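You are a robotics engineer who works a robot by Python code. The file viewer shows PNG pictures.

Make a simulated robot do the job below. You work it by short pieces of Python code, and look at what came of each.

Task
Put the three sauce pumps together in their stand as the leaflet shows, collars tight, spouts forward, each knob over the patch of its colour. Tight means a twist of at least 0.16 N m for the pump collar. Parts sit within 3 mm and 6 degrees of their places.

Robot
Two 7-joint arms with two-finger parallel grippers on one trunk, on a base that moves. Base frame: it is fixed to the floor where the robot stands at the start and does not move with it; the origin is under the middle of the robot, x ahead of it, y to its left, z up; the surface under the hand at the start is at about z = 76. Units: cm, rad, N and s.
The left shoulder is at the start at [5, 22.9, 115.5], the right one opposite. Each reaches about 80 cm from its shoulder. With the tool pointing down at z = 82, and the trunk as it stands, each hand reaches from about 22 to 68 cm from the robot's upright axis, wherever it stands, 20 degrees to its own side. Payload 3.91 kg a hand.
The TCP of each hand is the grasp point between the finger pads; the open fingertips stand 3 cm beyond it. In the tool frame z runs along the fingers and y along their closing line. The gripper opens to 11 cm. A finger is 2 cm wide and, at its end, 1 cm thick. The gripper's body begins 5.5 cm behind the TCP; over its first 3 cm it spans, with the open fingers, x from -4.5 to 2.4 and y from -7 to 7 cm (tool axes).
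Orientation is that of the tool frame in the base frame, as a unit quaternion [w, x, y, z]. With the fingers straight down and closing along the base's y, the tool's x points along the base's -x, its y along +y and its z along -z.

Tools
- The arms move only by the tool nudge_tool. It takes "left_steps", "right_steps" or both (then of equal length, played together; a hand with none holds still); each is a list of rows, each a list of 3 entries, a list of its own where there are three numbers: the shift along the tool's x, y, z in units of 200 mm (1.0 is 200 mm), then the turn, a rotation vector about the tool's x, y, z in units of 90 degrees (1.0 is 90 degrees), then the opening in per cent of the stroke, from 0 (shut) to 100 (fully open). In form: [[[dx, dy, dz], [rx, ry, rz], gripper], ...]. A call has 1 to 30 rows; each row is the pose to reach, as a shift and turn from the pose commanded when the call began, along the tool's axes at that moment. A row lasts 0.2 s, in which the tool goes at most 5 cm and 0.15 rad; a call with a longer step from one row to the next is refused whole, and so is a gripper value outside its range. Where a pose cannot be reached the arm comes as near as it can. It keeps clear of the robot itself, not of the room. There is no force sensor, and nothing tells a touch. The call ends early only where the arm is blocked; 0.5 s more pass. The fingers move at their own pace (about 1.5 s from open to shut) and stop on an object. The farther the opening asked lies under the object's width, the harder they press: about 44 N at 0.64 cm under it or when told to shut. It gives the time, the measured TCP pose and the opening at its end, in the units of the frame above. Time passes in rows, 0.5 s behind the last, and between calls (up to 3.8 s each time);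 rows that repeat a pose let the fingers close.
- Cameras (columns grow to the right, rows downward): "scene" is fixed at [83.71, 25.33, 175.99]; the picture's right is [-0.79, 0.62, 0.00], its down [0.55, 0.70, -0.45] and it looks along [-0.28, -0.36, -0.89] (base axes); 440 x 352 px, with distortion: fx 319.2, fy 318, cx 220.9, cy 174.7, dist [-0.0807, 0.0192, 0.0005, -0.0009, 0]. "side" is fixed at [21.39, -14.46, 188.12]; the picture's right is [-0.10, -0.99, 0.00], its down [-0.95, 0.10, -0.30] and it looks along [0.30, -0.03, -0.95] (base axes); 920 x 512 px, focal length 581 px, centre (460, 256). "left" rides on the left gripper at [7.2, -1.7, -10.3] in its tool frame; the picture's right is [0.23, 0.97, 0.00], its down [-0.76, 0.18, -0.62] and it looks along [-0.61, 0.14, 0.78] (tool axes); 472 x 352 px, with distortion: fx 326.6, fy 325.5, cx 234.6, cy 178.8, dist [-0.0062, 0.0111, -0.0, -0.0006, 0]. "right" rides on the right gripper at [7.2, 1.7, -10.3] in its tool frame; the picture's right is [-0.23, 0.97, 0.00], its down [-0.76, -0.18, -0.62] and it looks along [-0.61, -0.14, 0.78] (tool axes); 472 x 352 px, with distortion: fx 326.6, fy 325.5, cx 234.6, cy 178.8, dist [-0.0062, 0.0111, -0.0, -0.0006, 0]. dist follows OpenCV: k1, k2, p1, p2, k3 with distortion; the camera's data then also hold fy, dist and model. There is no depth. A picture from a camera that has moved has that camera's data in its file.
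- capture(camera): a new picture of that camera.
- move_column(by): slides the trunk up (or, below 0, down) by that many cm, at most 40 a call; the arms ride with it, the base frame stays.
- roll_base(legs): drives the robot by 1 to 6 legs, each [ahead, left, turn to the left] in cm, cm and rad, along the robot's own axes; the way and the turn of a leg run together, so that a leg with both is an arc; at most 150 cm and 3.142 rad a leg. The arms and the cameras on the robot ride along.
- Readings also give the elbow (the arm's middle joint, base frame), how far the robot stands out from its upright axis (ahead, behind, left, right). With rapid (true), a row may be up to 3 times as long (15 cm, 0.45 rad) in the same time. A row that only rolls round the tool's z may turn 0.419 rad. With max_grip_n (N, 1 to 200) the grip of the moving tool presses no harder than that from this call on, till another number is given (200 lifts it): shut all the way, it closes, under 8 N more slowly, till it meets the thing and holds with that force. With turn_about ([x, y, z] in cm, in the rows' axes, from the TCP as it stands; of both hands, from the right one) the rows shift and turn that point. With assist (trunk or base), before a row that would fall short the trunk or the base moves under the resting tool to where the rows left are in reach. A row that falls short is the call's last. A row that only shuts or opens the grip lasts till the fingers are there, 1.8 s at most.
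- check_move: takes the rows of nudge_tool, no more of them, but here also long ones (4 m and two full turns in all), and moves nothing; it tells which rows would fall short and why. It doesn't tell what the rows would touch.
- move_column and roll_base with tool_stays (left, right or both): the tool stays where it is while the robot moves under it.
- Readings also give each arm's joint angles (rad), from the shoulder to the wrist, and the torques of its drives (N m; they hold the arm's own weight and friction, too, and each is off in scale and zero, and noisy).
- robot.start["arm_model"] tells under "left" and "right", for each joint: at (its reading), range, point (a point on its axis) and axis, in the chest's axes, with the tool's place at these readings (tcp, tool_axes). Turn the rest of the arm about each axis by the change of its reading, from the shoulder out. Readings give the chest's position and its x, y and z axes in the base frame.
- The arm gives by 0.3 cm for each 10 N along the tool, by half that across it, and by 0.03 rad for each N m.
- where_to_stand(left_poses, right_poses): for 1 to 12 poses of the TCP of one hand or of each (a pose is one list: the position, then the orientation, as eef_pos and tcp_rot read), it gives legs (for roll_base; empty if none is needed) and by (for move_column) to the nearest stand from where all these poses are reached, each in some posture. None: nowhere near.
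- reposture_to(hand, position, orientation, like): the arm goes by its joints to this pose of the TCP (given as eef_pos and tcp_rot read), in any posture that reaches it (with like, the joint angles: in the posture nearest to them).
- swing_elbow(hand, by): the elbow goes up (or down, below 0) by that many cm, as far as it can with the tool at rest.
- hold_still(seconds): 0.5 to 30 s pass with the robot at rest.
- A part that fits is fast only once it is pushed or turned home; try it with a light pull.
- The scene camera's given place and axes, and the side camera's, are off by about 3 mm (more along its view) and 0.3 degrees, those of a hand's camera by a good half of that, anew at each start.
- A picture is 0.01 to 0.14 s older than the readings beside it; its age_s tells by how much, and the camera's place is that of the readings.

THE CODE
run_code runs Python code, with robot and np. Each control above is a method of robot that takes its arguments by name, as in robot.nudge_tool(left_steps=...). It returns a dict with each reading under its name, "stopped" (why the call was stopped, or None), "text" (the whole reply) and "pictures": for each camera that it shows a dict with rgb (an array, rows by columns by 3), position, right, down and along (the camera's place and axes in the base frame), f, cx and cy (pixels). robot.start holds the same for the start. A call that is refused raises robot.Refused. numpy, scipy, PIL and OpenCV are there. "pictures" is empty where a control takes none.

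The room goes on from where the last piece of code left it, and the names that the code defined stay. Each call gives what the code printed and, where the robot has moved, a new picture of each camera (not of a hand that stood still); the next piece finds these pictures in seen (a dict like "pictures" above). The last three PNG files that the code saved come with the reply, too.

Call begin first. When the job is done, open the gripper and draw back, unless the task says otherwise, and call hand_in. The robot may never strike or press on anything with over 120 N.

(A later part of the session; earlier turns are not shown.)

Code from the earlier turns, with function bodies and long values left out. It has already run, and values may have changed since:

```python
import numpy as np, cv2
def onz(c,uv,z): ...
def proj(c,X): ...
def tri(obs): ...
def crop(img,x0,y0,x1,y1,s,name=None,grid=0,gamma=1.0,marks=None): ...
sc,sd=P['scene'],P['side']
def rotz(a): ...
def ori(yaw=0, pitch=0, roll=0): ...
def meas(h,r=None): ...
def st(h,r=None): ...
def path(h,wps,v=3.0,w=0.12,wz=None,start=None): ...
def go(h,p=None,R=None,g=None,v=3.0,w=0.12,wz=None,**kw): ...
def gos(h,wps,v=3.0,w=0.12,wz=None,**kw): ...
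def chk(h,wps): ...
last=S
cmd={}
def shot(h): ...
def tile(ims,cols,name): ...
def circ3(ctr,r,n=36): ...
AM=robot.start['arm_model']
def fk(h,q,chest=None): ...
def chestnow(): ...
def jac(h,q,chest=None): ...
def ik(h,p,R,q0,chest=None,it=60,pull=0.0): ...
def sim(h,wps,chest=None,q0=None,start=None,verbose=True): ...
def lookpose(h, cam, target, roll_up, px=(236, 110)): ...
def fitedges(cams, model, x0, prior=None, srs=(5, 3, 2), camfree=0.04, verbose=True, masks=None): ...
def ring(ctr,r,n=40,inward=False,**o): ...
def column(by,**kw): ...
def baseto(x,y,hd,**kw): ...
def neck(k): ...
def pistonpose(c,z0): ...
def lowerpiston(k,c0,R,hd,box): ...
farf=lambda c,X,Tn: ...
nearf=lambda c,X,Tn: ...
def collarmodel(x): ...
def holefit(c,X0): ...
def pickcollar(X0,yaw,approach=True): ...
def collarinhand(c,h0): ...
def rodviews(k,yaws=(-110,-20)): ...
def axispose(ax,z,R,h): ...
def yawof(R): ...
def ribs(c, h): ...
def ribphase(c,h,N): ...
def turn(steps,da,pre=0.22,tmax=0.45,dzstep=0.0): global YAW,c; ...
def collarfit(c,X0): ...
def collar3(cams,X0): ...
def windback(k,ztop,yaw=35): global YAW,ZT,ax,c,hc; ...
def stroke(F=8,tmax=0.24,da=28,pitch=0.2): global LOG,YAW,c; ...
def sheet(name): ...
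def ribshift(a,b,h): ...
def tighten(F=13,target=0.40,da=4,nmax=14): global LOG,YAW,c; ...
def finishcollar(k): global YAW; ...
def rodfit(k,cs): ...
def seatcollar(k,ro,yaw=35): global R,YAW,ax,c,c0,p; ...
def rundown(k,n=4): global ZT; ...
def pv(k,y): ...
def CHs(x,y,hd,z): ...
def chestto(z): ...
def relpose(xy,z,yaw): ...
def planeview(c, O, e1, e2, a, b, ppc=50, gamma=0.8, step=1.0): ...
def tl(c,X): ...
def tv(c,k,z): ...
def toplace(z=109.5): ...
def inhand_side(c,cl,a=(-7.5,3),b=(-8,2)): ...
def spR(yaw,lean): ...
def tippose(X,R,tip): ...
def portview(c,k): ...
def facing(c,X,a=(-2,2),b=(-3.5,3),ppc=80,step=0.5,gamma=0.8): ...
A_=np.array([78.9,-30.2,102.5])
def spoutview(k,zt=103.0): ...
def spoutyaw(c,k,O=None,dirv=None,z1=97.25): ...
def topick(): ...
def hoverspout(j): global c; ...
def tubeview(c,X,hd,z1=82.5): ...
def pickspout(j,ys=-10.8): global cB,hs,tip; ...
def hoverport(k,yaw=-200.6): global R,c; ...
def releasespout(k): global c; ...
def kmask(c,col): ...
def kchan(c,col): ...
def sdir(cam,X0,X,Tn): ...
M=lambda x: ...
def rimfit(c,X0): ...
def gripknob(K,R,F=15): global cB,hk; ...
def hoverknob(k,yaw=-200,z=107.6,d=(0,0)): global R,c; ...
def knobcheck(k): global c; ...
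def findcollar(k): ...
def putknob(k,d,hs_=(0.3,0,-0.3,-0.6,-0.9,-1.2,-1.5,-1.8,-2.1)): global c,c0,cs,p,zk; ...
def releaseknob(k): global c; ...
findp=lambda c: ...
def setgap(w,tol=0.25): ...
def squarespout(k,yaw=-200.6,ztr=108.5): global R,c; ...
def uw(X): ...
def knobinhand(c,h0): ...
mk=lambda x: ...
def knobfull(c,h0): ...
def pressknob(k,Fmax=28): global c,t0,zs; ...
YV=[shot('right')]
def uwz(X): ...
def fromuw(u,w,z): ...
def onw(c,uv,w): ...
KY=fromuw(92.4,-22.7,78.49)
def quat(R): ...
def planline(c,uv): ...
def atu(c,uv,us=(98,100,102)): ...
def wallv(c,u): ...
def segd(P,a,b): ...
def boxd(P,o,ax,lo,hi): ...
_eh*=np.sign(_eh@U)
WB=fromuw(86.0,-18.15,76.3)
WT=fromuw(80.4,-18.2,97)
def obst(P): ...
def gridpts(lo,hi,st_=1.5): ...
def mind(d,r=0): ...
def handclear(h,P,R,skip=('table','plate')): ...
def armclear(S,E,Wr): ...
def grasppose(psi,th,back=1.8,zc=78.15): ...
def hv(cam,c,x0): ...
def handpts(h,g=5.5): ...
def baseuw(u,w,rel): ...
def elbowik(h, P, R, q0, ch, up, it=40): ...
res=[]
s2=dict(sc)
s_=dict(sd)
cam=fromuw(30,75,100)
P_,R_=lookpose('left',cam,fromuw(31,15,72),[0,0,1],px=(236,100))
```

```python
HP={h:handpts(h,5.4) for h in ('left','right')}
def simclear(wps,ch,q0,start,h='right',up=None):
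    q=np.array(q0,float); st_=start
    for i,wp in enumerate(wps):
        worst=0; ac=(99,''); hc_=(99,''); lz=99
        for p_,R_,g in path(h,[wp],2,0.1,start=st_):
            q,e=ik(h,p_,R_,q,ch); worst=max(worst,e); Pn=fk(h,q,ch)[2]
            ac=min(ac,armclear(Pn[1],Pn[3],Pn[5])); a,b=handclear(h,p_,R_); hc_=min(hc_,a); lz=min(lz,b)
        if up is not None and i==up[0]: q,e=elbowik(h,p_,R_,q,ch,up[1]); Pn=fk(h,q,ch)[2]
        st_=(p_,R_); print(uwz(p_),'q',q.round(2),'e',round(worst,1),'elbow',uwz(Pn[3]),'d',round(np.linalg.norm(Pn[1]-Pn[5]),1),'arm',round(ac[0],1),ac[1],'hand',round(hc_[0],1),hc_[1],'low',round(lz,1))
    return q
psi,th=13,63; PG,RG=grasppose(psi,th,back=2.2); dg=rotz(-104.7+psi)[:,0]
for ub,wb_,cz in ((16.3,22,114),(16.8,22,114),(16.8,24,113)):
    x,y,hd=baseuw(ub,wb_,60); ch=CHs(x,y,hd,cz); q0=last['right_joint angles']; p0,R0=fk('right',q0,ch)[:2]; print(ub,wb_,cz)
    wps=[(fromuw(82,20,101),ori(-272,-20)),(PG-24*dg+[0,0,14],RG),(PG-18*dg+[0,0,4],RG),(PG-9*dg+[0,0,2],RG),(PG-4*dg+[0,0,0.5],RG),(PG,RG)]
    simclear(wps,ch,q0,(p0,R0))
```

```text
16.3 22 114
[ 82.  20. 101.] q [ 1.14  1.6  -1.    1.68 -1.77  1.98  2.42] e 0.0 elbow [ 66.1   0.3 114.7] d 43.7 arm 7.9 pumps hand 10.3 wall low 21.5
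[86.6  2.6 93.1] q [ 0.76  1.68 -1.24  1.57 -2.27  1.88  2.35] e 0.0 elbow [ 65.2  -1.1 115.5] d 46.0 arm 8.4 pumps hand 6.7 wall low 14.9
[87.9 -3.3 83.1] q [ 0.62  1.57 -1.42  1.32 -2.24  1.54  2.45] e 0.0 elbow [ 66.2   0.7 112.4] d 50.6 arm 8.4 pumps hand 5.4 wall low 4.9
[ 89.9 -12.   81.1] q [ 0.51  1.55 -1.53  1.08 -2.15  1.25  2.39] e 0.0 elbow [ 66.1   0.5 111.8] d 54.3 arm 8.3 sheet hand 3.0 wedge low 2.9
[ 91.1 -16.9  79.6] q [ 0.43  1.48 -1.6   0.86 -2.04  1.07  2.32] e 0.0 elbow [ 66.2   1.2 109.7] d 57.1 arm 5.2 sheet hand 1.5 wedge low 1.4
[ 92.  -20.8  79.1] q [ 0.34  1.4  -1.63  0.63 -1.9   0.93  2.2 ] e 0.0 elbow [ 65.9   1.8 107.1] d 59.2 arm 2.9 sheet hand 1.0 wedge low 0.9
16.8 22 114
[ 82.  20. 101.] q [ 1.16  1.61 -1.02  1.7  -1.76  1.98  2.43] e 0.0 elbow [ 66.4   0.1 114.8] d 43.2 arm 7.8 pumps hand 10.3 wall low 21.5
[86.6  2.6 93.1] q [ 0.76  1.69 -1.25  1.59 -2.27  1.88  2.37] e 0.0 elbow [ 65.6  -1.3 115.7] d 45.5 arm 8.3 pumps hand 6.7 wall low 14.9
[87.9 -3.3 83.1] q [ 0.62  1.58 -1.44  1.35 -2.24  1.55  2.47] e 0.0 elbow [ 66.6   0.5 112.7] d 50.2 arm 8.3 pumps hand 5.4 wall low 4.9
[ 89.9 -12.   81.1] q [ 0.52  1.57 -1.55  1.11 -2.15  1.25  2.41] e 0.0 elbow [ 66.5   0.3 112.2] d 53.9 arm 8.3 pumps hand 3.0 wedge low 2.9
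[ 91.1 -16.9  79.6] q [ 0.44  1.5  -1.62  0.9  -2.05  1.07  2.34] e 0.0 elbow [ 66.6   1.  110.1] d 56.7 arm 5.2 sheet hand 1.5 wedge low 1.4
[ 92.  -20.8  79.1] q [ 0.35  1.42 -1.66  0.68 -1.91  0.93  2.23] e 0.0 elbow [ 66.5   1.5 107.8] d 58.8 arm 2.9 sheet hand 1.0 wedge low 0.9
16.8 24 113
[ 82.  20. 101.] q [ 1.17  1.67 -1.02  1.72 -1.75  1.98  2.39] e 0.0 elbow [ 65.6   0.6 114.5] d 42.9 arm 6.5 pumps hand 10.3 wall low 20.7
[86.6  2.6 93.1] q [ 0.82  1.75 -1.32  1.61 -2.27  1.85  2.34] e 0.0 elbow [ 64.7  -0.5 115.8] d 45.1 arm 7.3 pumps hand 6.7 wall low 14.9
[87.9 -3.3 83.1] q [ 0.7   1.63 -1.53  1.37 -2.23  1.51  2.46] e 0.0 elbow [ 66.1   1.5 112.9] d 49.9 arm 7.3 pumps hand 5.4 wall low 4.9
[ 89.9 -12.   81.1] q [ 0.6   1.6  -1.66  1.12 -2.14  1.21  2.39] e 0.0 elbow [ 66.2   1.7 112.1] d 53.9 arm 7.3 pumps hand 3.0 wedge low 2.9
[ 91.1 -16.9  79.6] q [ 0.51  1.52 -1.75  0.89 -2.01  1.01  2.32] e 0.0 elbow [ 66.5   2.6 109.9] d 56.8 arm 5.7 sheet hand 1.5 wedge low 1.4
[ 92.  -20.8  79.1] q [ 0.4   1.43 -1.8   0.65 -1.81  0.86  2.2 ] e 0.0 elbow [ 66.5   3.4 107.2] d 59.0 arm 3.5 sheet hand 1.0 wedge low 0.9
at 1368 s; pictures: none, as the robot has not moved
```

```python
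for ub,wb_,rl,cz in ((18,26,52,114),(18.5,27,50,114),(18,28,52,112.5)):
    x,y,hd=baseuw(ub,wb_,rl); ch=CHs(x,y,hd,cz); q0=last['right_joint angles']; p0,R0=fk('right',q0,ch)[:2]; print(ub,wb_,rl,cz,uwz(p0))
    wps=[(fromuw(85,17,101),ori(-272,-30)),(PG-21*dg+[0,0,12],RG),(PG-16*dg+[0,0,4],RG),(PG-9*dg+[0,0,2],RG),(PG-4*dg+[0,0,0.5],RG),(PG,RG)]
    simclear(wps,ch,q0,(p0,R0))
```

```text
18 26 52 114 [ 79.9  33.7 100.7]
[ 85.  17. 101.] q [ 2.2   1.44 -2.17  1.61 -1.87  1.98  2.32] e 0.0 elbow [ 66.4   1.2 116.4] d 45.1 arm 8.1 pumps hand 7.6 wall low 21.4
[87.2 -0.3 91.1] q [ 2.1   1.62 -2.53  1.54 -2.44  1.85  2.26] e 0.0 elbow [ 63.9  -2.9 112.4] d 46.5 arm 8.2 pumps hand 6.0 wall low 12.9
[88.4 -5.2 83.1] q [ 1.69  1.47 -2.54  1.31 -2.25  1.48  2.44] e 0.0 elbow [ 66.1   0.5 112.9] d 50.8 arm 8.2 pumps hand 4.9 wall low 4.9
[ 89.9 -12.   81.1] q [ 1.51  1.45 -2.54  1.1  -2.17  1.24  2.4 ] e 0.0 elbow [ 66.2   0.8 112. ] d 54.1 arm 8.1 pumps hand 3.0 wedge low 2.9
[ 91.1 -16.9  79.6] q [ 1.27  1.37 -2.54  0.88 -1.98  1.01  2.35] e 0.0 elbow [ 66.9   2.5 110.2] d 56.9 arm 5.7 sheet hand 1.5 wedge low 1.4
[ 92.  -20.8  79.1] q [ 1.02  1.29 -2.51  0.64 -1.73  0.85  2.22] e 0.0 elbow [ 66.9   3.5 107.6] d 59.1 arm 3.5 sheet hand 1.0 wedge low 0.9
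18.5 27 50 114 [ 80.7  32.5 100.7]
[ 85.  17. 101.] q [ 2.1   1.42 -2.06  1.62 -1.87  1.98  2.32] e 0.0 elbow [ 66.4   1.2 116.4] d 44.9 arm 8.2 pumps hand 7.5 wall low 21.4
[87.2 -0.3 91.1] q [ 1.9   1.58 -2.36  1.55 -2.42  1.83  2.28] e 0.0 elbow [ 64.   -2.6 113. ] d 46.4 arm 8.2 pumps hand 6.0 wall low 12.9
[88.4 -5.2 83.1] q [ 1.68  1.44 -2.52  1.32 -2.25  1.48  2.44] e 0.0 elbow [ 66.1   0.5 112.9] d 50.7 arm 8.2 pumps hand 4.9 wall low 4.9
[ 89.9 -12.   81.1] q [ 1.51  1.42 -2.54  1.11 -2.18  1.24  2.39] e 0.0 elbow [ 66.2   0.8 112. ] d 54.0 arm 8.0 pumps hand 3.0 wedge low 2.9
[ 91.1 -16.9  79.6] q [ 1.29  1.35 -2.54  0.88 -2.    1.02  2.34] e 0.0 elbow [ 66.8   2.3 110.2] d 56.9 arm 5.6 sheet hand 1.5 wedge low 1.4
[ 92.  -20.8  79.1] q [ 1.05  1.28 -2.51  0.65 -1.77  0.86  2.22] e 0.0 elbow [ 66.8   3.4 107.6] d 59.1 arm 3.5 sheet hand 1.0 wedge low 0.9
18 28 52 112.5 [79.9 35.7 99.2]
[ 85.  17. 101.] q [ 2.59  1.45 -2.54  1.61 -1.86  1.98  2.27] e 3.6 elbow [ 65.7   2.  115.7] d 45.1 arm 6.2 pumps hand 7.6 wall low 20.3
[87.2 -0.3 91.1] q [ 1.02  1.66 -1.48  1.56 -2.39  1.8   2.26] e 1.5 elbow [ 63.2  -1.7 113.1] d 46.1 arm 6.9 pumps hand 6.0 wall low 12.9
[88.4 -5.2 83.1] q [ 0.89  1.57 -1.63  1.34 -2.35  1.52  2.36] e 0.0 elbow [ 64.5  -0.  111.1] d 50.4 arm 6.9 pumps hand 4.9 wall low 4.9
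[ 89.9 -12.   81.1] q [ 0.81  1.54 -1.71  1.11 -2.28  1.28  2.31] e 0.0 elbow [ 64.6   0.2 110.4] d 53.9 arm 6.5 pumps hand 3.0 wedge low 2.9
[ 91.1 -16.9  79.6] q [ 0.73  1.47 -1.77  0.88 -2.17  1.08  2.25] e 0.0 elbow [ 65.1   1.3 108.6] d 56.9 arm 5.2 sheet hand 1.5 wedge low 1.4
[ 92.  -20.8  79.1] q [ 0.63  1.39 -1.81  0.64 -2.01  0.92  2.14] e 0.0 elbow [ 65.4   2.4 106.2] d 59.2 arm 3.1 sheet hand 1.0 wedge low 0.9
at 1368 s; pictures: none, as the robot has not moved
```

```python
go('right',fromuw(74,34,106),None,v=2,quiet=True)
t_=last['time']; baseto(*baseuw(17.3,24.5,56)); print('took',last['time']-t_, uw(list(last['robot x, y, heading'][:2])+[0])); st('right')
q0=last['right_joint angles']; ch=chestnow()
wps=[(fromuw(83,20,102),ori(-255,-10)),(fromuw(86,8,101),ori(-271.7,-35)),(PG-20*dg+[0,0,19],RG)]
q1=simclear(wps,ch,q0,cmd['right'])
ch2=(ch[0]*[1,1,0]+[0,0,114],ch[1]); p0,R0=fk('right',q1,ch2)[:2]
simclear([(PG-16*dg+[0,0,4],RG),(PG-9*dg+[0,0,2],RG),(PG-4*dg+[0,0,0.5],RG),(PG,RG)],ch2,q1,(p0,R0))
```

```text
base [18.11, 18.66, 0.798] [18.12, 18.51, 121.78] stopped in leg 1: the robot was blocked (the scanner: something stands in the base's way); the commanded pose is now the measured one []
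took 2.400000000000091 [12.8 22.6]
right t 1371.2 p [ 81.54  14.36 106.07] err [0. 0. 0.] rerr [0. 0. 0.] gap 5.0 q [1.517, 1.417, -1.414, 1.649, -1.574, 1.672, 1.285] STOP:stopped in leg 1: the robot was blocked (the scanner: something stands in the base's way); the commanded pose is now the measured one
[ 83.  20. 102.] q [ 1.44  1.65 -1.49  1.53 -1.72  1.6   1.99] e 0.0 elbow [ 62.   -0.1 122. ] d 46.7 arm 13.1 wall hand 9.3 wall low 22.9
[ 86.   8. 101.] q [ 1.35  1.68 -1.55  1.43 -2.03  1.72  2.15] e 0.0 elbow [ 61.5  -1.  122.2] d 48.7 arm 11.0 wall hand 6.7 wall low 22.0
[87.5 -1.3 98.1] q [ 1.17  1.63 -1.72  1.32 -2.32  1.69  2.25] e 0.0 elbow [ 62.2   0.1 121.5] d 50.7 arm 10.9 wall hand 4.6 sheet low 19.9
[88.4 -5.2 83.1] q [ 1.03  1.51 -1.88  1.09 -2.19  1.41  2.33] e 0.0 elbow [ 63.5   2.9 111.5] d 54.3 arm 7.9 pumps hand 4.9 wall low 4.9
[ 89.9 -12.   81.1] q [ 0.88  1.45 -1.97  0.83 -2.02  1.15  2.26] e 0.0 elbow [ 63.7   3.9 109.8] d 57.4 arm 6.6 pumps hand 3.0 wedge low 2.9
[ 91.1 -16.9  79.6] q [ 0.64  1.31 -2.    0.48 -1.72  0.94  2.1 ] e 0.0 elbow [ 63.4   5.6 105.6] d 60.2 arm 3.7 pumps hand 1.5 wedge low 1.4
[ 92.  -20.8  79.1] q [ 0.62  1.23 -2.54  0.36 -1.01  0.73  1.94] e 2.0 elbow [ 62.9   5.9 103.8] d 60.7 arm 1.6 pumps hand 1.0 wedge low 0.9
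at 1371 s; pictures: scene, right, left, side
```

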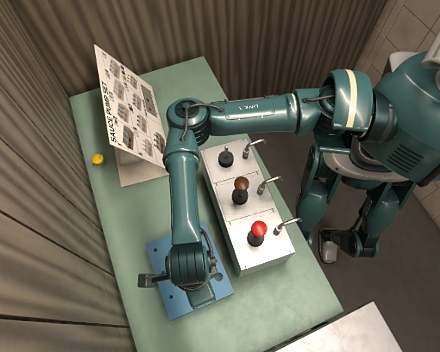

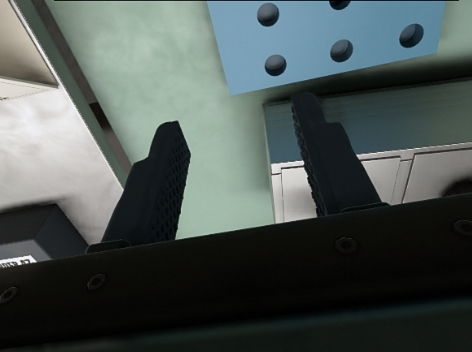

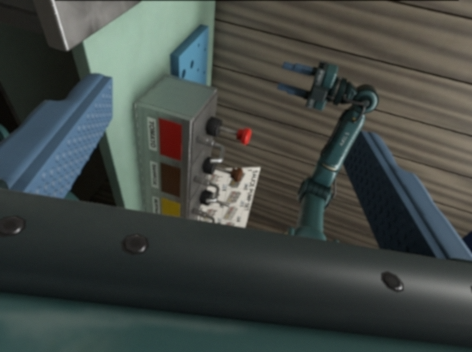

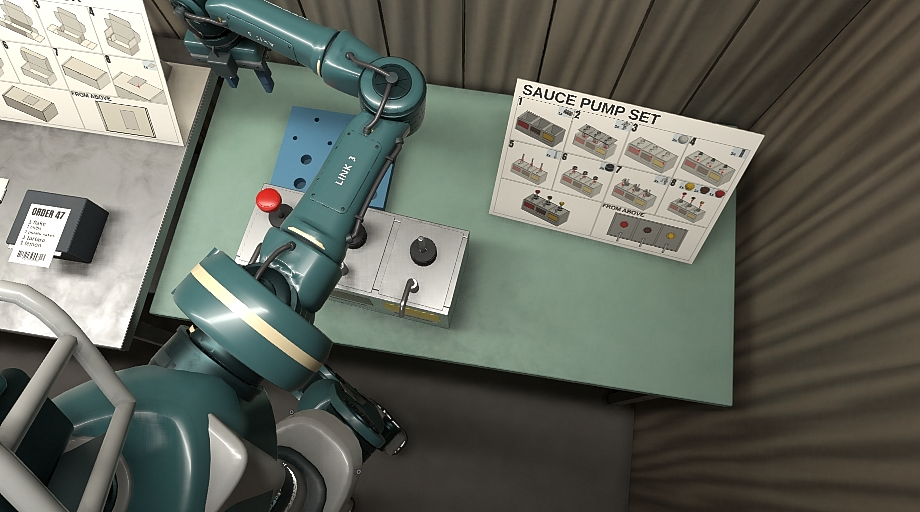

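```python
print(last['text'][:600])
s_=dict(sd); s_['rgb']=robot.capture(camera='side')['pictures']['side']['rgb']
for nm,uv,z in (('left foot end',(231,352),2),('left leg bottom',(236,335),2),('right foot',(612,402),2),('toe',(335,372),5),('heel',(400,455),5)): print(nm,uwz(onz(sd,uv,z)))
for h in ('right',):
  for P_,R_ in ((PG,RG),(PG+fromuw(2,0,0),RG),(PG+fromuw(4,0,0),RG),(PG+fromuw(6,0,0),RG),(PG+fromuw(4,-8,0),RG),(PG+fromuw(2,8,0),RG),(PG+fromuw(8,8,0),RG)):
    r=robot.where_to_stand(**{h+'_poses':[list(map(float,P_))+quat(R_)]}); t=r['text'].replace('\n',' ')
    lg=r.get('legs'); x,y,hd=last['robot x, y, heading']
    if lg:
        for a,b,d in lg: x,y,hd=x+a*np.cos(hd)-b*np.sin(hd),y+a*np.sin(hd)+b*np.cos(hd),hd+d
    print(h,uwz(P_),t,uw([x,y,0]),round(np.degrees(hd)+14.7))
tile([crop(sd['rgb'],120,280,760,512,2.5,grid=40,gamma=0.45),crop(s_['rgb'],120,280,760,512,2.5,grid=40,gamma=0.45)],1,'a.png')
```

```text
time: 1371.2
left_eef_pos: [24.37, 66.79, 109.73]
left_tcp_rot: [0.49, 0.697, 0.405, 0.333]
left_finger_gap: 11.0
left_joint angles: [0.855, 1.655, -1.114, 1.97, -0.23, 0.873, -0.157]
left_joint torques: [3.1, 7.17, 5.18, -0.68, 0.61, 0.24, 0.15]
left_elbow: [-17.15, 59.68, 123.21]
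right_eef_pos: [81.54, 14.36, 106.07]
right_tcp_rot: [-0.001, 0.992, -0.128, 0.003]
right_finger_gap: 5.0
right_joint angles: [1.517, 1.417, -1.414, 1.649, -1.574, 1.672, 1.285]
right_joint torques: [7.61, 0.77, 8.84, -0.19, 0.04, -0.12, 0.06]
right_elbow: [64.28, -10.14, 122.06]
trunk travel left (down, up): [-43.9
left foot end [38.9 67.7  2. ]
left leg bottom [44.4 67.6  2. ]
right foot [ 42.2 -53.7   2. ]
toe [37.6 32.9  5. ]
heel [16.8  8.4  5. ]
right [ 92.  -20.8  79.1] legs: [[-7.5, -7.5, 0.0]] by: -30.0 [15.6 12.4] 60
right [ 94.  -20.8  79.1] legs: [[-15.0, -15.0, 0.0], [0.0, 0.0, 0.262]] by: -40.0 [18.4  2.2] 75
right [ 96.  -20.8  79.1] legs: [[-15.0, -15.0, 0.0], [0.0, 0.0, 0.262]] by: -40.0 [18.4  2.2] 75
right [ 98.  -20.8  79.1] legs: [[-15.0, -15.0, 0.0], [0.0, 0.0, 0.262]] by: -40.0 [18.4  2.2] 75
right [ 96.  -28.8  79.1] legs: [[-15.0, -15.0, 0.0], [0.0, 0.0, 0.262]] by: -40.0 [18.4  2.2] 75
right [ 94.  -12.8  79.1] legs: [[-15.0, -15.0, 0.0], [0.0, 0.0, 0.262]] by: -40.0 [18.4  2.2] 75
right [100.  -12.8  79.1] legs: [[-15.0, -15.0, 0.0], [0.0, 0.0, 0.262]] by: -40.0 [18.4  2.2] 75
at 1371 s; pictures: scene, side, a.png
```

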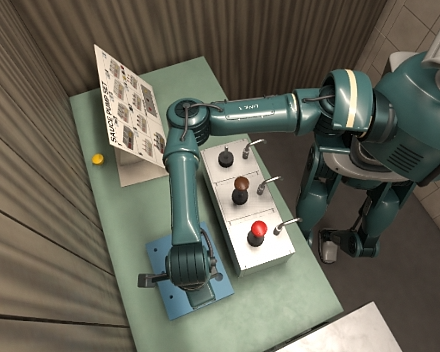

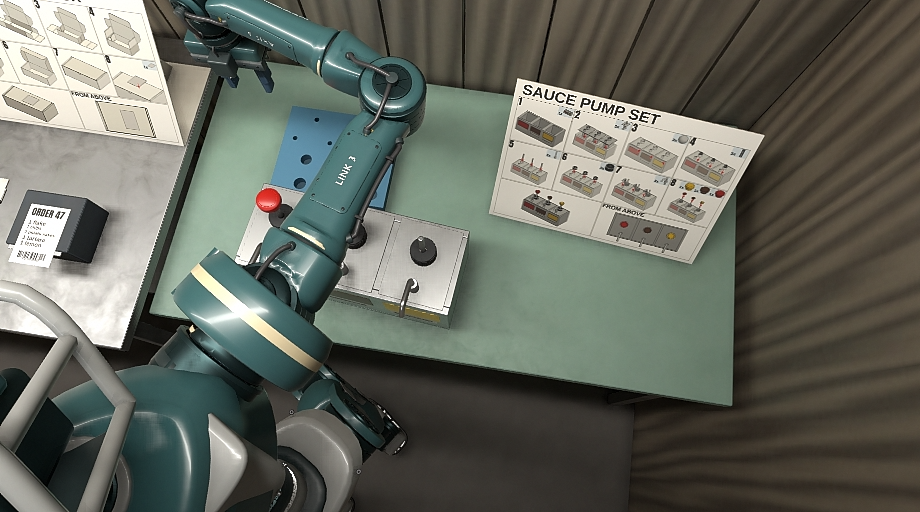

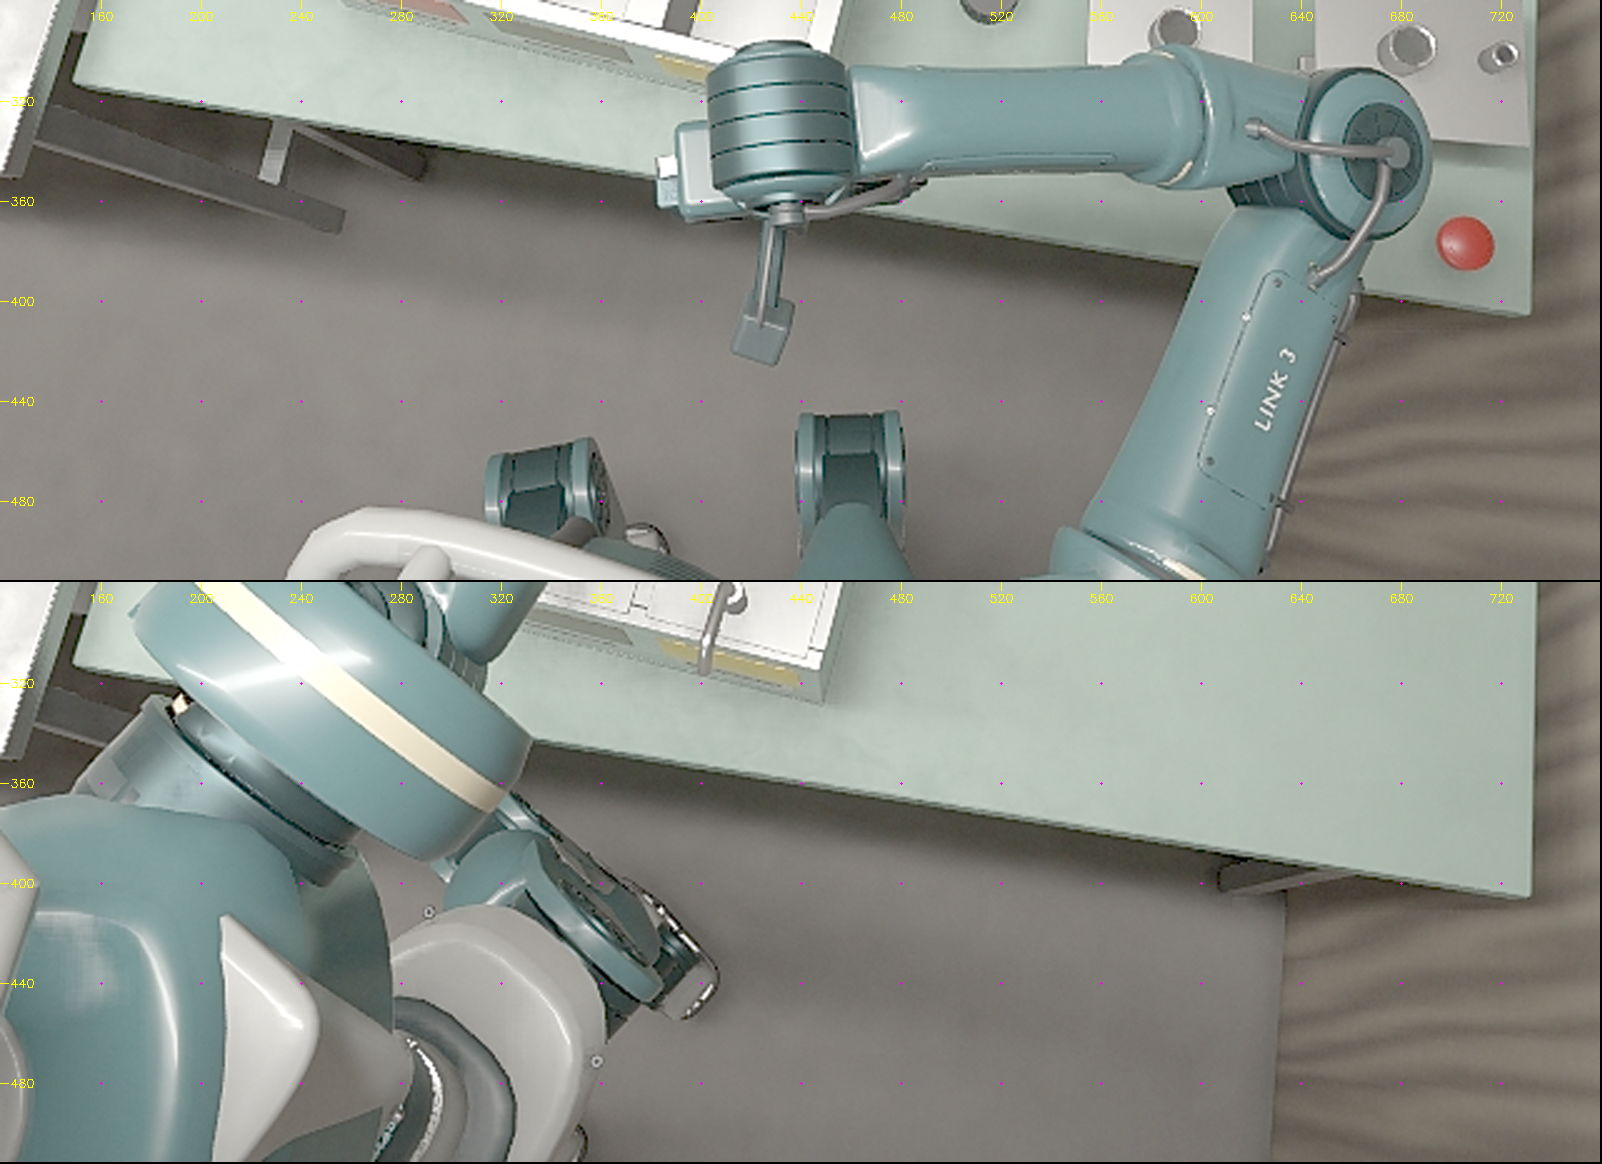

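```python
res=[]
for th,psi in ((62,13),(66,13),(70,13)):
  P_,R_=grasppose(psi,th,back=2.4); hcl=handclear('right',P_,R_)
  print(th,psi,hcl)
  for ub,rel_ in ((12.6,60),(12.6,66),(12.6,72),(14,72)):
   for wb_ in (8,12,16,20):
     for cz in (106,108,110,112,114):
        x,y,hd=baseuw(ub,wb_,rel_); ch=CHs(x,y,hd,cz)
        q,e=ik('right',P_,R_,[0.6,1.3,-1.9,0.7,-1.9,0.9,2.2],ch,it=150)
        if e>0.1: continue
        Pn=fk('right',q,ch)[2]; S,E,Wr=Pn[1],Pn[3],Pn[5]
        q2,e2=elbowik('right',P_,R_,q,ch,200,it=15); P2=fk('right',q2,ch)[2]
        res.append((armclear(P2[1],P2[3],P2[5]),armclear(S,E,Wr),th,ub,wb_,rel_,cz,round(float(np.linalg.norm(S-Wr)),1),q.round(2),q2.round(2),uwz(E),uwz(P2[3])))
res.sort(key=lambda r:-max(r[0][0],r[1][0]))
for r in res[:30]: print(round(r[0][0],1),r[0][1],'| plain',round(r[1][0],1),r[1][1],r[2:8],r[8],r[10],r[11])
```

```text
62 13 ((1.1021703300969579, 'wedge'), np.float64(0.9853694694695321))
66 13 ((1.0534231082904624, 'wedge'), np.float64(0.9924125565119226))
70 13 ((1.0932093221034362, 'wedge'), np.float64(0.589140324403644))
4.3 sheet | plain 4.0 pumps (66, 14, 16, 72, 114, 60.0) [ 0.21  1.34 -2.02  0.51 -1.34  0.82  2.18] [ 65.9   5.4 105.2] [ 65.7   4.6 105.3]
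4.1 sheet | plain 4.1 sheet (70, 14, 12, 72, 114, 59.4) [ 0.37  1.35 -1.99  0.6  -1.62  0.98  2.32] [ 66.4   2.6 105.7] [ 66.4   2.6 105.7]
4.0 pumps | plain 3.9 pumps (66, 14, 16, 72, 112, 59.2) [ 0.32  1.43 -2.07  0.64 -1.44  0.83  2.23] [ 66.6   5.2 106. ] [ 66.5   5.  106.1]
3.8 sheet | plain 4.0 sheet (62, 14, 16, 72, 114, 59.8) [ 0.23  1.38 -2.04  0.56 -1.27  0.77  2.12] [ 66.2   5.2 106.5] [ 66.    4.4 106.6]
3.9 sheet | plain 3.9 sheet (62, 14, 16, 72, 112, 58.9) [ 0.34  1.47 -2.07  0.67 -1.37  0.78  2.17] [ 66.7   4.8 107.2] [ 66.7   4.8 107.2]
3.9 sheet | plain 3.9 sheet (70, 14, 12, 72, 112, 58.5) [ 0.46  1.44 -2.01  0.72 -1.7   1.01  2.35] [ 66.9   2.  106.4] [ 66.9   2.  106.4]
3.7 sheet | plain 3.7 sheet (62, 14, 16, 72, 110, 58.1) [ 0.43  1.56 -2.08  0.76 -1.48  0.81  2.19] [ 66.8   4.1 107.6] [ 66.8   4.1 107.6]
3.7 pumps | plain 3.7 pumps (66, 14, 16, 72, 110, 58.3) [ 0.42  1.52 -2.08  0.74 -1.54  0.85  2.26] [ 66.8   4.6 106.5] [ 66.8   4.6 106.5]
3.6 pumps | plain 3.4 pumps (62, 12.6, 16, 72, 112, 60.1) [ 0.24  1.39 -2.05  0.49 -1.2   0.79  2.02] [ 64.9   5.1 104.8] [ 64.8   4.7 104.9]
3.6 sheet | plain 3.6 sheet (70, 14, 12, 72, 110, 57.6) [ 0.54  1.52 -2.02  0.81 -1.78  1.04  2.36] [ 67.    1.1 106.7] [ 67.    1.1 106.7]
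3.6 sheet | plain 3.6 sheet (66, 12.6, 12, 72, 114, 60.2) [ 0.31  1.33 -1.94  0.48 -1.47  0.93  2.16] [ 64.8   2.6 104.9] [ 64.8   2.6 104.9]
3.5 sheet | plain 3.5 sheet (66, 14, 12, 72, 114, 59.0) [ 0.39  1.4  -1.98  0.66 -1.59  0.94  2.29] [ 66.7   2.1 107.3] [ 66.7   2.1 107.3]
3.5 pumps | plain 3.5 pumps (66, 14, 16, 72, 108, 57.6) [ 0.49  1.6  -2.07  0.82 -1.64  0.89  2.27] [ 66.7   3.7 106.8] [ 66.7   3.7 106.8]
3.4 sheet | plain 3.4 sheet (66, 12.6, 12, 72, 112, 59.3) [ 0.42  1.42 -1.98  0.62 -1.57  0.95  2.21] [ 65.4   2.1 105.8] [ 65.4   2.1 105.8]
3.4 sheet | plain 3.4 sheet (62, 14, 16, 72, 108, 57.4) [ 0.51  1.64 -2.07  0.83 -1.58  0.85  2.2 ] [ 66.6   3.2 107.7] [ 66.6   3.2 107.7]
3.4 pumps | plain 3.4 pumps (62, 12.6, 16, 72, 110, 59.4) [ 0.36  1.49 -2.08  0.61 -1.33  0.8   2.07] [ 65.4   4.8 105.6] [ 65.4   4.8 105.6]
3.4 pumps | plain 3.1 pumps (70, 14, 16, 72, 112, 59.5) [ 0.3   1.39 -2.07  0.59 -1.48  0.88  2.27] [ 66.4   5.6 104.6] [ 66.3   5.  104.7]
3.3 pumps | plain 3.0 pumps (70, 14, 16, 72, 114, 60.4) [ 0.18  1.28 -2.01  0.44 -1.38  0.88  2.21] [ 65.4   5.7 103.5] [ 65.3   5.1 103.5]
3.3 pumps | plain 3.3 pumps (62, 12.6, 16, 72, 108, 58.7) [ 0.46  1.57 -2.08  0.7  -1.45  0.83  2.1 ] [ 65.4   4.  106. ] [ 65.4   4.  106. ]
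3.3 pumps | plain 3.3 pumps (70, 12.6, 12, 72, 112, 59.7) [ 0.39  1.37 -1.99  0.56 -1.6   0.99  2.25] [ 65.2   2.6 104.4] [ 65.2   2.6 104.4]
3.3 sheet | plain 3.3 sheet (66, 14, 12, 72, 112, 58.1) [ 0.48  1.49 -2.01  0.76 -1.67  0.96  2.32] [ 67.    1.4 107.7] [ 67.    1.4 107.7]
3.2 pumps | plain 3.1 pumps (62, 12.6, 16, 72, 114, 60.9) [ 0.08  1.27 -1.94  0.29 -1.08  0.82  1.93] [ 63.6   4.9 102.9] [ 63.5   4.7 102.9]
3.2 sheet | plain 3.2 sheet (70, 14, 12, 72, 108, 56.8) [ 0.6   1.6  -1.99  0.89 -1.86  1.08  2.36] [ 66.8  -0.  106.7] [ 66.8  -0.  106.7]
3.2 sheet | plain 3.2 sheet (66, 12.6, 12, 72, 110, 58.5) [ 0.51  1.51 -2.    0.72 -1.66  0.98  2.24] [ 65.6   1.2 106.3] [ 65.6   1.2 106.3]
3.1 sheet | plain 3.1 sheet (70, 12.6, 8, 72, 114, 59.9) [ 0.45  1.31 -1.93  0.53 -1.68  1.08  2.27] [ 65.1   0.  104.8] [ 65.1   0.  104.8]
3.1 pumps | plain 2.8 pumps (66, 12.6, 16, 66, 110, 59.2) [ 0.59  1.45 -1.93  0.63 -1.78  1.    2.17] [ 64.5   1.1 105. ] [ 64.8   2.  105.1]
3.1 pumps | plain 3.0 pumps (66, 12.6, 16, 66, 112, 60.0) [ 0.49  1.36 -1.92  0.51 -1.69  0.97  2.14] [ 64.2   2.1 104.4] [ 64.3   2.4 104.4]
3.1 sheet | plain 2.8 sheet (70, 12.6, 8, 72, 112, 59.0) [ 0.54  1.4  -1.95  0.66 -1.77  1.11  2.3 ] [ 65.6  -0.8 105.6] [ 65.7  -0.2 105.6]
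3.1 sheet | plain 2.9 sheet (70, 14, 8, 72, 114, 58.7) [ 0.5   1.38 -1.96  0.7  -1.76  1.1   2.37] [ 66.9  -0.7 106.9] [ 67.   -0.4 106.9]
3.0 sheet | plain 3.0 sheet (62, 12.6, 16, 66, 114, 60.6) [ 0.4   1.3  -1.88  0.39 -1.54  0.91  2.03] [ 63.8   2.4 104.5] [ 63.8   2.4 104.5]
at 1371 s; pictures: none, as the robot has not moved
```

```python
baseto(*baseuw(12.4,15,70)); print(uw(list(last['robot x, y, heading'][:2])+[0]),np.degrees(last['robot x, y, heading'][2])+14.7); st('right')
psi,th=13,65; PG,RG=grasppose(psi,th,back=2.4); dg=rotz(-104.7+psi)[:,0]
q0=last['right_joint angles']; ch=chestnow(); print(uwz(cmd['right'][0]))
wps=[(fromuw(80,26,101),ori(-240,-10)),(fromuw(86,10,98),ori(-271.7,-35)),(PG-20*dg+[0,0,15],RG)]
q1=simclear(wps,ch,q0,cmd['right'])
ch2=(ch[0]*[1,1,0]+[0,0,112],ch[1]); p0,R0=fk('right',q1,ch2)[:2]
simclear([(PG-16*dg+[0,0,4],RG),(PG-9*dg+[0,0,2],RG),(PG-4*dg+[0,0,0.5],RG),(PG,RG)],ch2,q1,(p0,R0))
```

```text
base [15.84, 11.51, 0.962] [15.8, 11.4, 121.92] None []
[12.4 15.2] 69.81853989158519
right t 1373.0 p [ 78.98  17.63 106.03] err [0. 0. 0.] rerr [0. 0. 0.] gap 5.0 q [1.517, 1.417, -1.414, 1.648, -1.574, 1.672, 1.285] 
[ 71.9  37.1 106. ]
[ 80.  26. 101.] q [ 1.43  1.63 -1.5   1.61 -1.72  1.56  1.99] e 0.0 elbow [ 64.8   1.3 122. ] d 45.2 arm 16.0 pumps hand 11.7 wall low 21.9
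[86. 10. 98.] q [ 1.3   1.7  -1.62  1.39 -1.95  1.67  2.29] e 0.0 elbow [ 64.1  -0.6 122.3] d 49.4 arm 11.0 wall hand 6.7 wall low 19.0
[87.4 -1.1 94.2] q [ 1.08  1.61 -1.84  1.24 -2.17  1.63  2.41] e 0.0 elbow [ 64.9   1.5 121.1] d 52.0 arm 11.0 wall hand 5.8 sheet low 16.0
[88.3 -5.  83.2] q [ 1.04  1.62 -1.9   1.17 -2.13  1.5   2.39] e 0.0 elbow [ 64.8   1.1 111.3] d 53.1 arm 7.6 pumps hand 5.0 wall low 5.0
[ 89.9 -11.8  81.2] q [ 0.93  1.58 -2.04  0.98 -1.99  1.24  2.35] e 0.0 elbow [ 64.9   1.7 110.4] d 55.7 arm 7.1 pumps hand 3.1 wedge low 3.0
[ 91.  -16.7  79.7] q [ 0.76  1.48 -2.17  0.76 -1.73  1.02  2.28] e 0.0 elbow [ 65.2   3.3 108. ] d 58.2 arm 5.9 pumps hand 1.6 wedge low 1.5
[ 91.9 -20.6  79.2] q [ 0.5   1.37 -2.21  0.51 -1.37  0.87  2.11] e 0.0 elbow [ 64.7   4.  104.5] d 60.0 arm 3.8 pumps hand 1.1 wedge low 1.0
at 1373 s; pictures: scene, right, left, side
```

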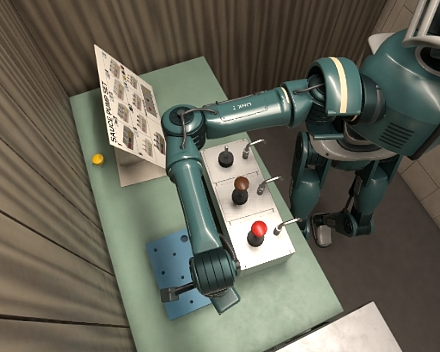

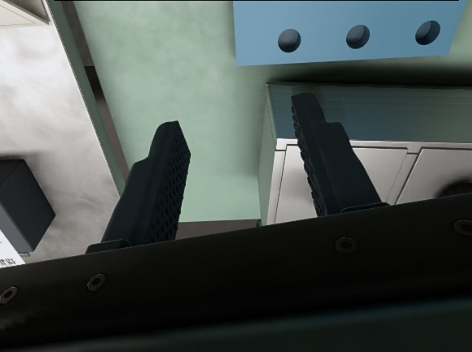

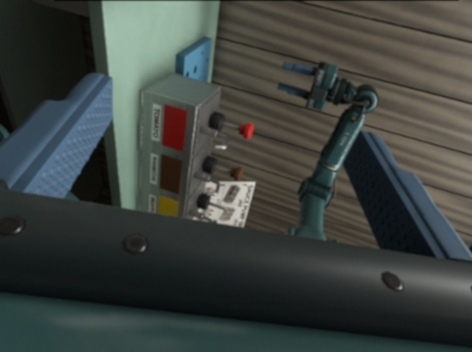

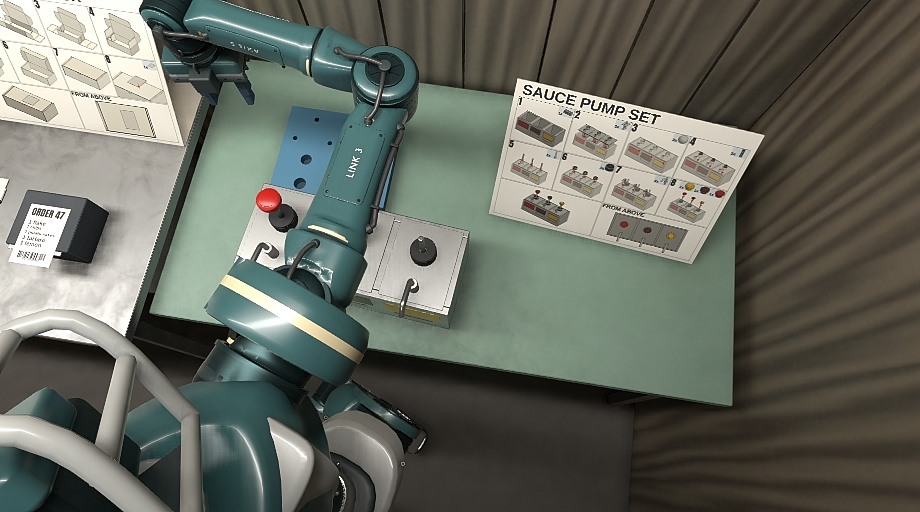

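```python
def realclear():
    q=last['right_joint angles']; Pn=fk('right',q)[2]; P_,R_=meas('right'); a=armclear(Pn[1],Pn[3],Pn[5]); hcl,lz=handclear('right',P_,R_)
    print(uwz(P_),'q',np.round(q,2),'elbow',uwz(np.array(last['right_elbow'])),'chest',last['chest position'][2],'arm',round(a[0],1),a[1],'hand',round(hcl[0],1),hcl[1],'low',round(lz,1),'err',(P_-cmd['right'][0]).round(2))
    return a[0]
for wp in wps:
    r=chk('right',[wp]); assert 'every row' in r['text']
    go('right',*wp,v=2,w=0.1,quiet=True); assert realclear()>5
c=shot('right'); tile([crop(c['rgb'],0,0,472,260,3,grid=20,gamma=0.7,marks=proj(c,np.vstack([circ3(KY,2,12),WB[None],WT[None],A_[None]])))],1,'a.png')
```

```text
every row is in reach
[ 80.1  25.9 101. ] q [ 1.38  1.63 -1.46  1.6  -1.72  1.56  1.98] elbow [ 65.    1.3 122.2] chest 121.92 arm 16.6 wall hand 11.7 wall low 21.9 err [ 0.03 -0.09  0.03]
every row is in reach
[86.2 10.  97.9] q [ 1.2   1.69 -1.53  1.38 -1.93  1.65  2.29] elbow [ 63.7  -0.1 122.6] chest 121.92 arm 10.8 wall hand 6.5 wall low 18.9 err [ 0.23 -0.08 -0.1 ]
every row is in reach
[87.4 -1.1 94.2] q [ 0.95  1.6  -1.72  1.23 -2.16  1.62  2.4 ] elbow [ 64.7   1.7 121.2] chest 121.92 arm 10.9 wall hand 5.8 sheet low 16.0 err [-0.   -0.05  0.02]
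at 1380 s; pictures: scene, right, side, a.png
```

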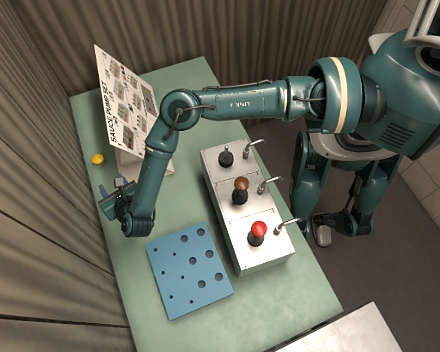

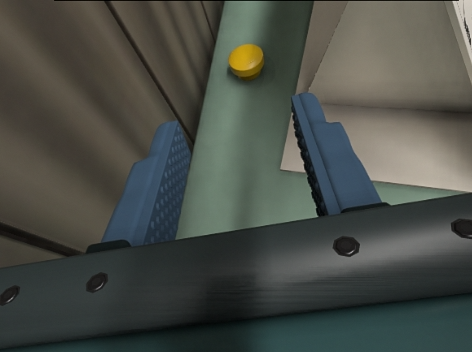

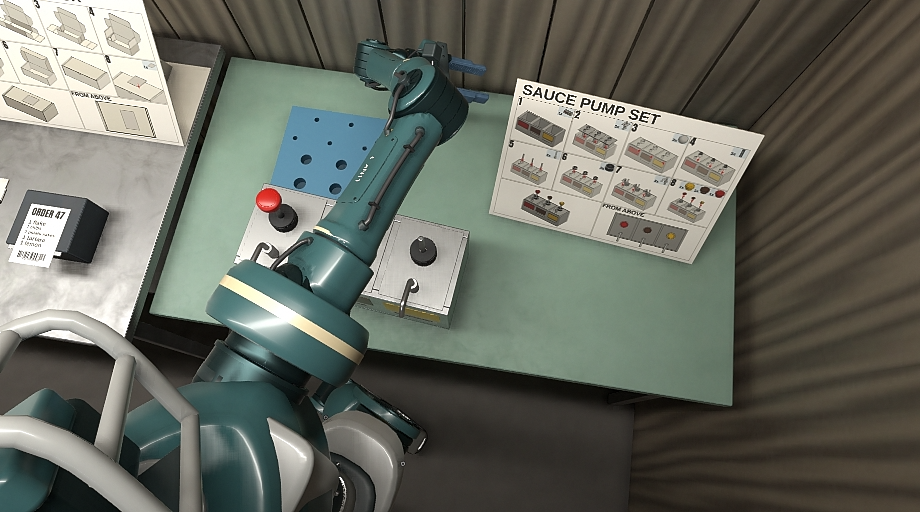

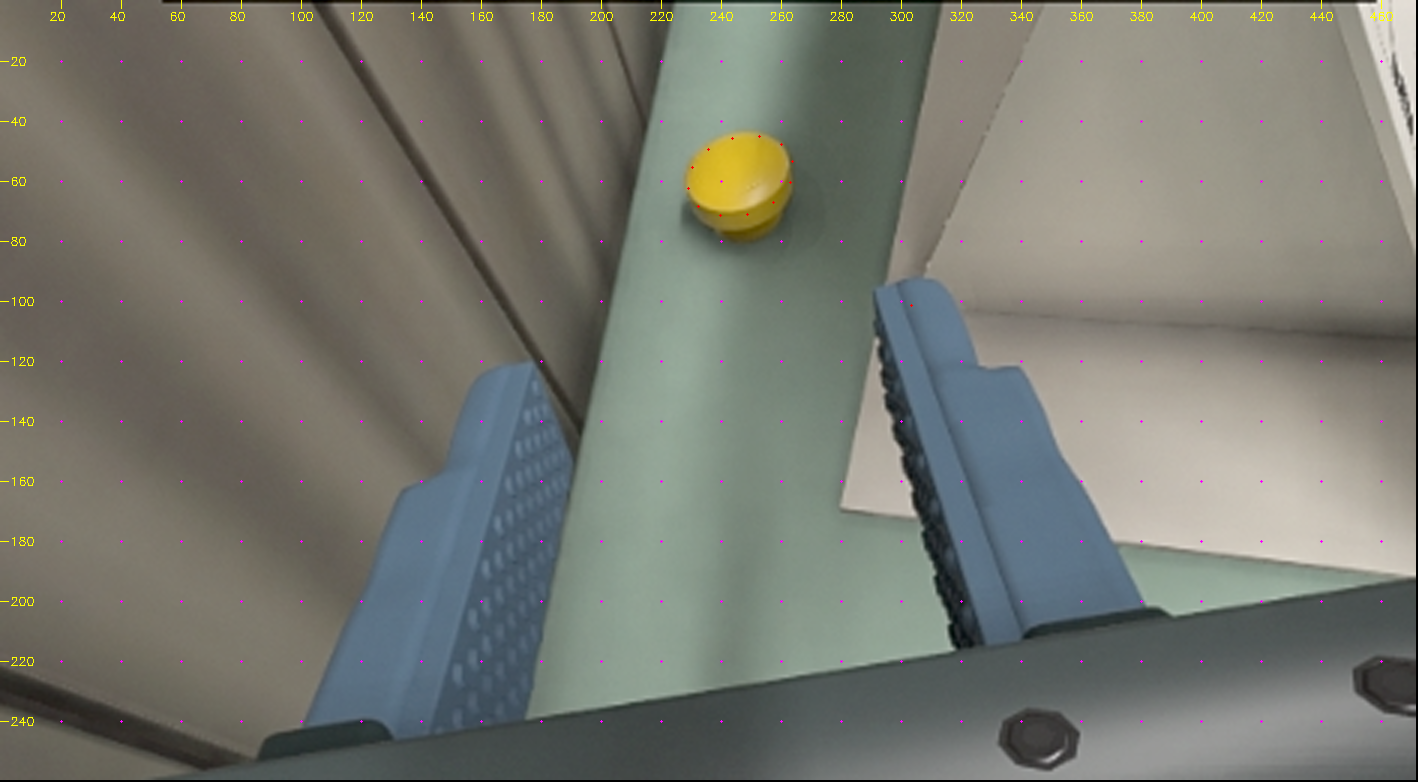

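```python
YV.append(c)
column(-5); print(last['stopped']); realclear(); assert not last['stopped']
column(-4.8); print(last['stopped']); realclear(); assert not last['stopped']
go('right',PG-16*dg+[0,0,4.5],RG,v=1,quiet=True); realclear(); YV.append(shot('right'))
go('right',PG-11*dg+[0,0,3.5],RG,v=1,quiet=True); realclear(); c=shot('right'); YV.append(c)
def rimfitY(c,X0):
    X0=np.array(X0,float); cc=kchan(c,'yellow')
    M=lambda x:[ring([x[0],x[1],X0[2]],1.985,n=80,only=lambda cam,X,Tn:sdir(cam,X0,X,Tn)<0.3)]
    x,cs=fitedges([cc],M,X0[:2],camfree=0.0005,verbose=False,srs=(6,3,2)); return np.r_[x,X0[2]],0.1
for v_ in YV[-3:]: print(uwz(rimfitY(v_,KY)[0]),uwz(rimfit(v_,KY)[0]))
KY=rimfit(c,KY)[0]
tile([crop(c['rgb'],0,0,472,260,3,grid=20,gamma=0.7,marks=proj(c,np.vstack([circ3(KY,1.985,16),np.linspace(WB,WT,12),np.linspace(WB,WB-8*_eh,5),np.linspace(fromuw(97.6,-30,76),fromuw(97.6,-10,76),11)])))],1,'a.png')
```

```text
column [15.75, 11.52, 117.09] None
None
[87.5 -1.2 89.2] q [ 0.94  1.6  -1.71  1.23 -2.16  1.62  2.41] elbow [ 64.9   2.  116.5] chest 117.09 arm 10.9 wall hand 5.8 wall low 11.0 err [0. 0. 0.]
column [15.72, 11.43, 112.22] None
None
[87.5 -1.1 84.3] q [ 0.94  1.6  -1.71  1.23 -2.16  1.62  2.41] elbow [ 64.9   1.7 111.3] chest 112.22 arm 7.9 pumps hand 5.8 wall low 6.1 err [0. 0. 0.]
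[88.1 -5.  83.8] q [ 0.89  1.63 -1.75  1.18 -2.13  1.5   2.39] elbow [ 64.7   1.  112. ] chest 112.22 arm 8.0 pumps hand 5.2 wall low 5.6 err [-0.19  0.04  0.16]
[89.6 -9.7 82.8] q [ 0.81  1.62 -1.83  1.06 -2.05  1.33  2.35] elbow [ 64.4   1.  111.6] chest 112.22 arm 7.8 pumps hand 3.7 wall low 4.7 err [0.17 0.07 0.18]
[ 92.6 -23.   78.5] [ 92.5 -22.9  78.5]
Traceback (most recent call last):
  File "code195", line 10, in <module>
    for v_ in YV[-3:]: print(uwz(rimfitY(v_,KY)[0]),uwz(rimfit(v_,KY)[0]))
                                 ~~~~~~~^^^^^^^
  File "code195", line 9, in rimfitY
    x,cs=fitedges([cc],M,X0[:2],camfree=0.0005,verbose=False,srs=(6,3,2)); return np.r_[x,X0[2]],0.1
         ~~~~~~~~^^^^^^^^^^^^^^^^^^^^^^^^^^^^^^^^^^^^^^^^^^^^^^^^^^^^^^^^
ValueError: need at least one array to concatenate
at 1385 s; pictures: scene, right, left, side
```

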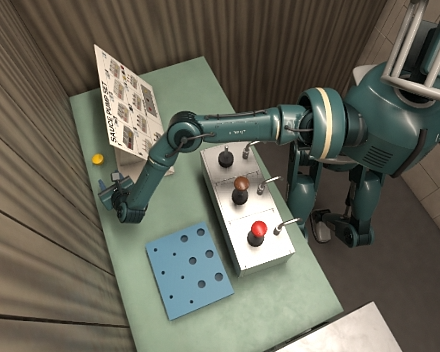

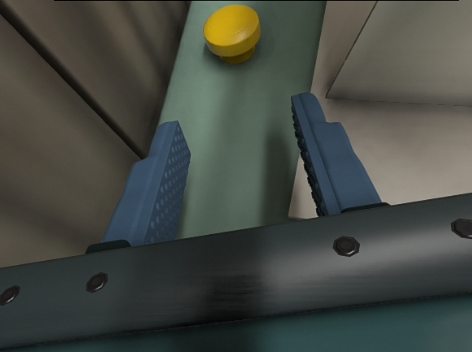

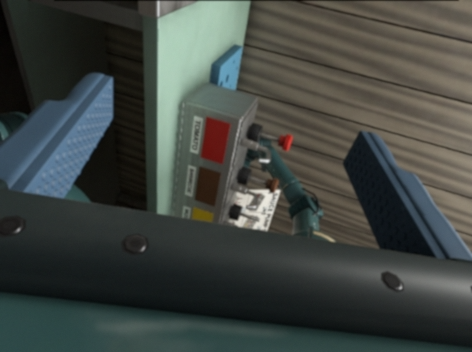

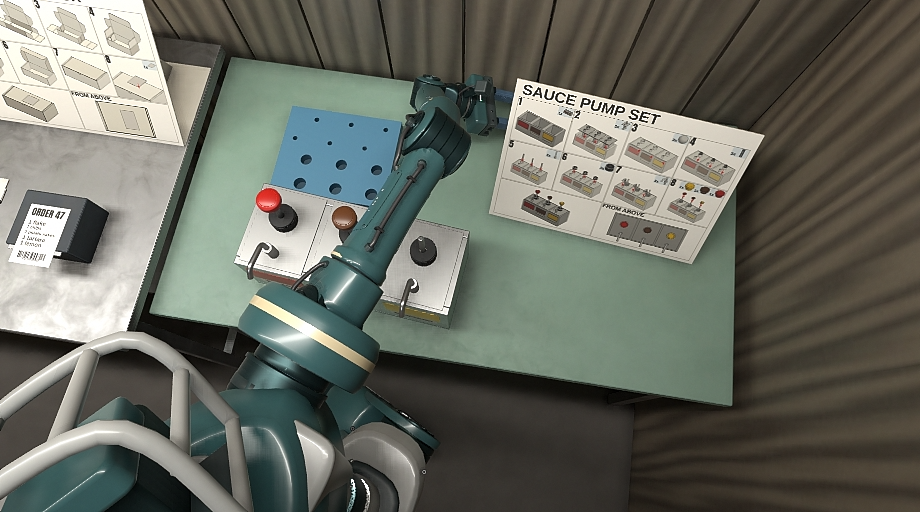

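```python
c=YV[-1]; print(uwz(rimfitY(c,KY)[0]),uwz(rimfit(c,KY)[0]))
print('wedge corner',uwz(onz(c,(327,97.5),76.3)),'plate corner',uwz(onz(c,(289,216),76.3)),'edge',uwz(onz(c,(190,2),76)),uwz(onz(c,(160,122),76)))
Kn=rimfit(c,KY)[0]
tile([crop(c['rgb'],0,0,472,260,3,grid=20,gamma=0.7,marks=proj(c,np.vstack([circ3(Kn,1.985,16),np.linspace(WB,WT,12),np.linspace(WB,WB-8*_eh,5),np.linspace(fromuw(97.6,-30,76),fromuw(97.6,-10,76),11)])))],1,'a.png')
```

```text
[ 92.7 -23.2  78.5] [ 92.7 -23.1  78.5]
wedge corner [ 86.  -18.2  76.3] plate corner [ 88.  -10.   76.3] edge [ 97.7 -29.4  76. ] [ 97.6 -16.7  76. ]
at 1385 s; pictures: a.png
```

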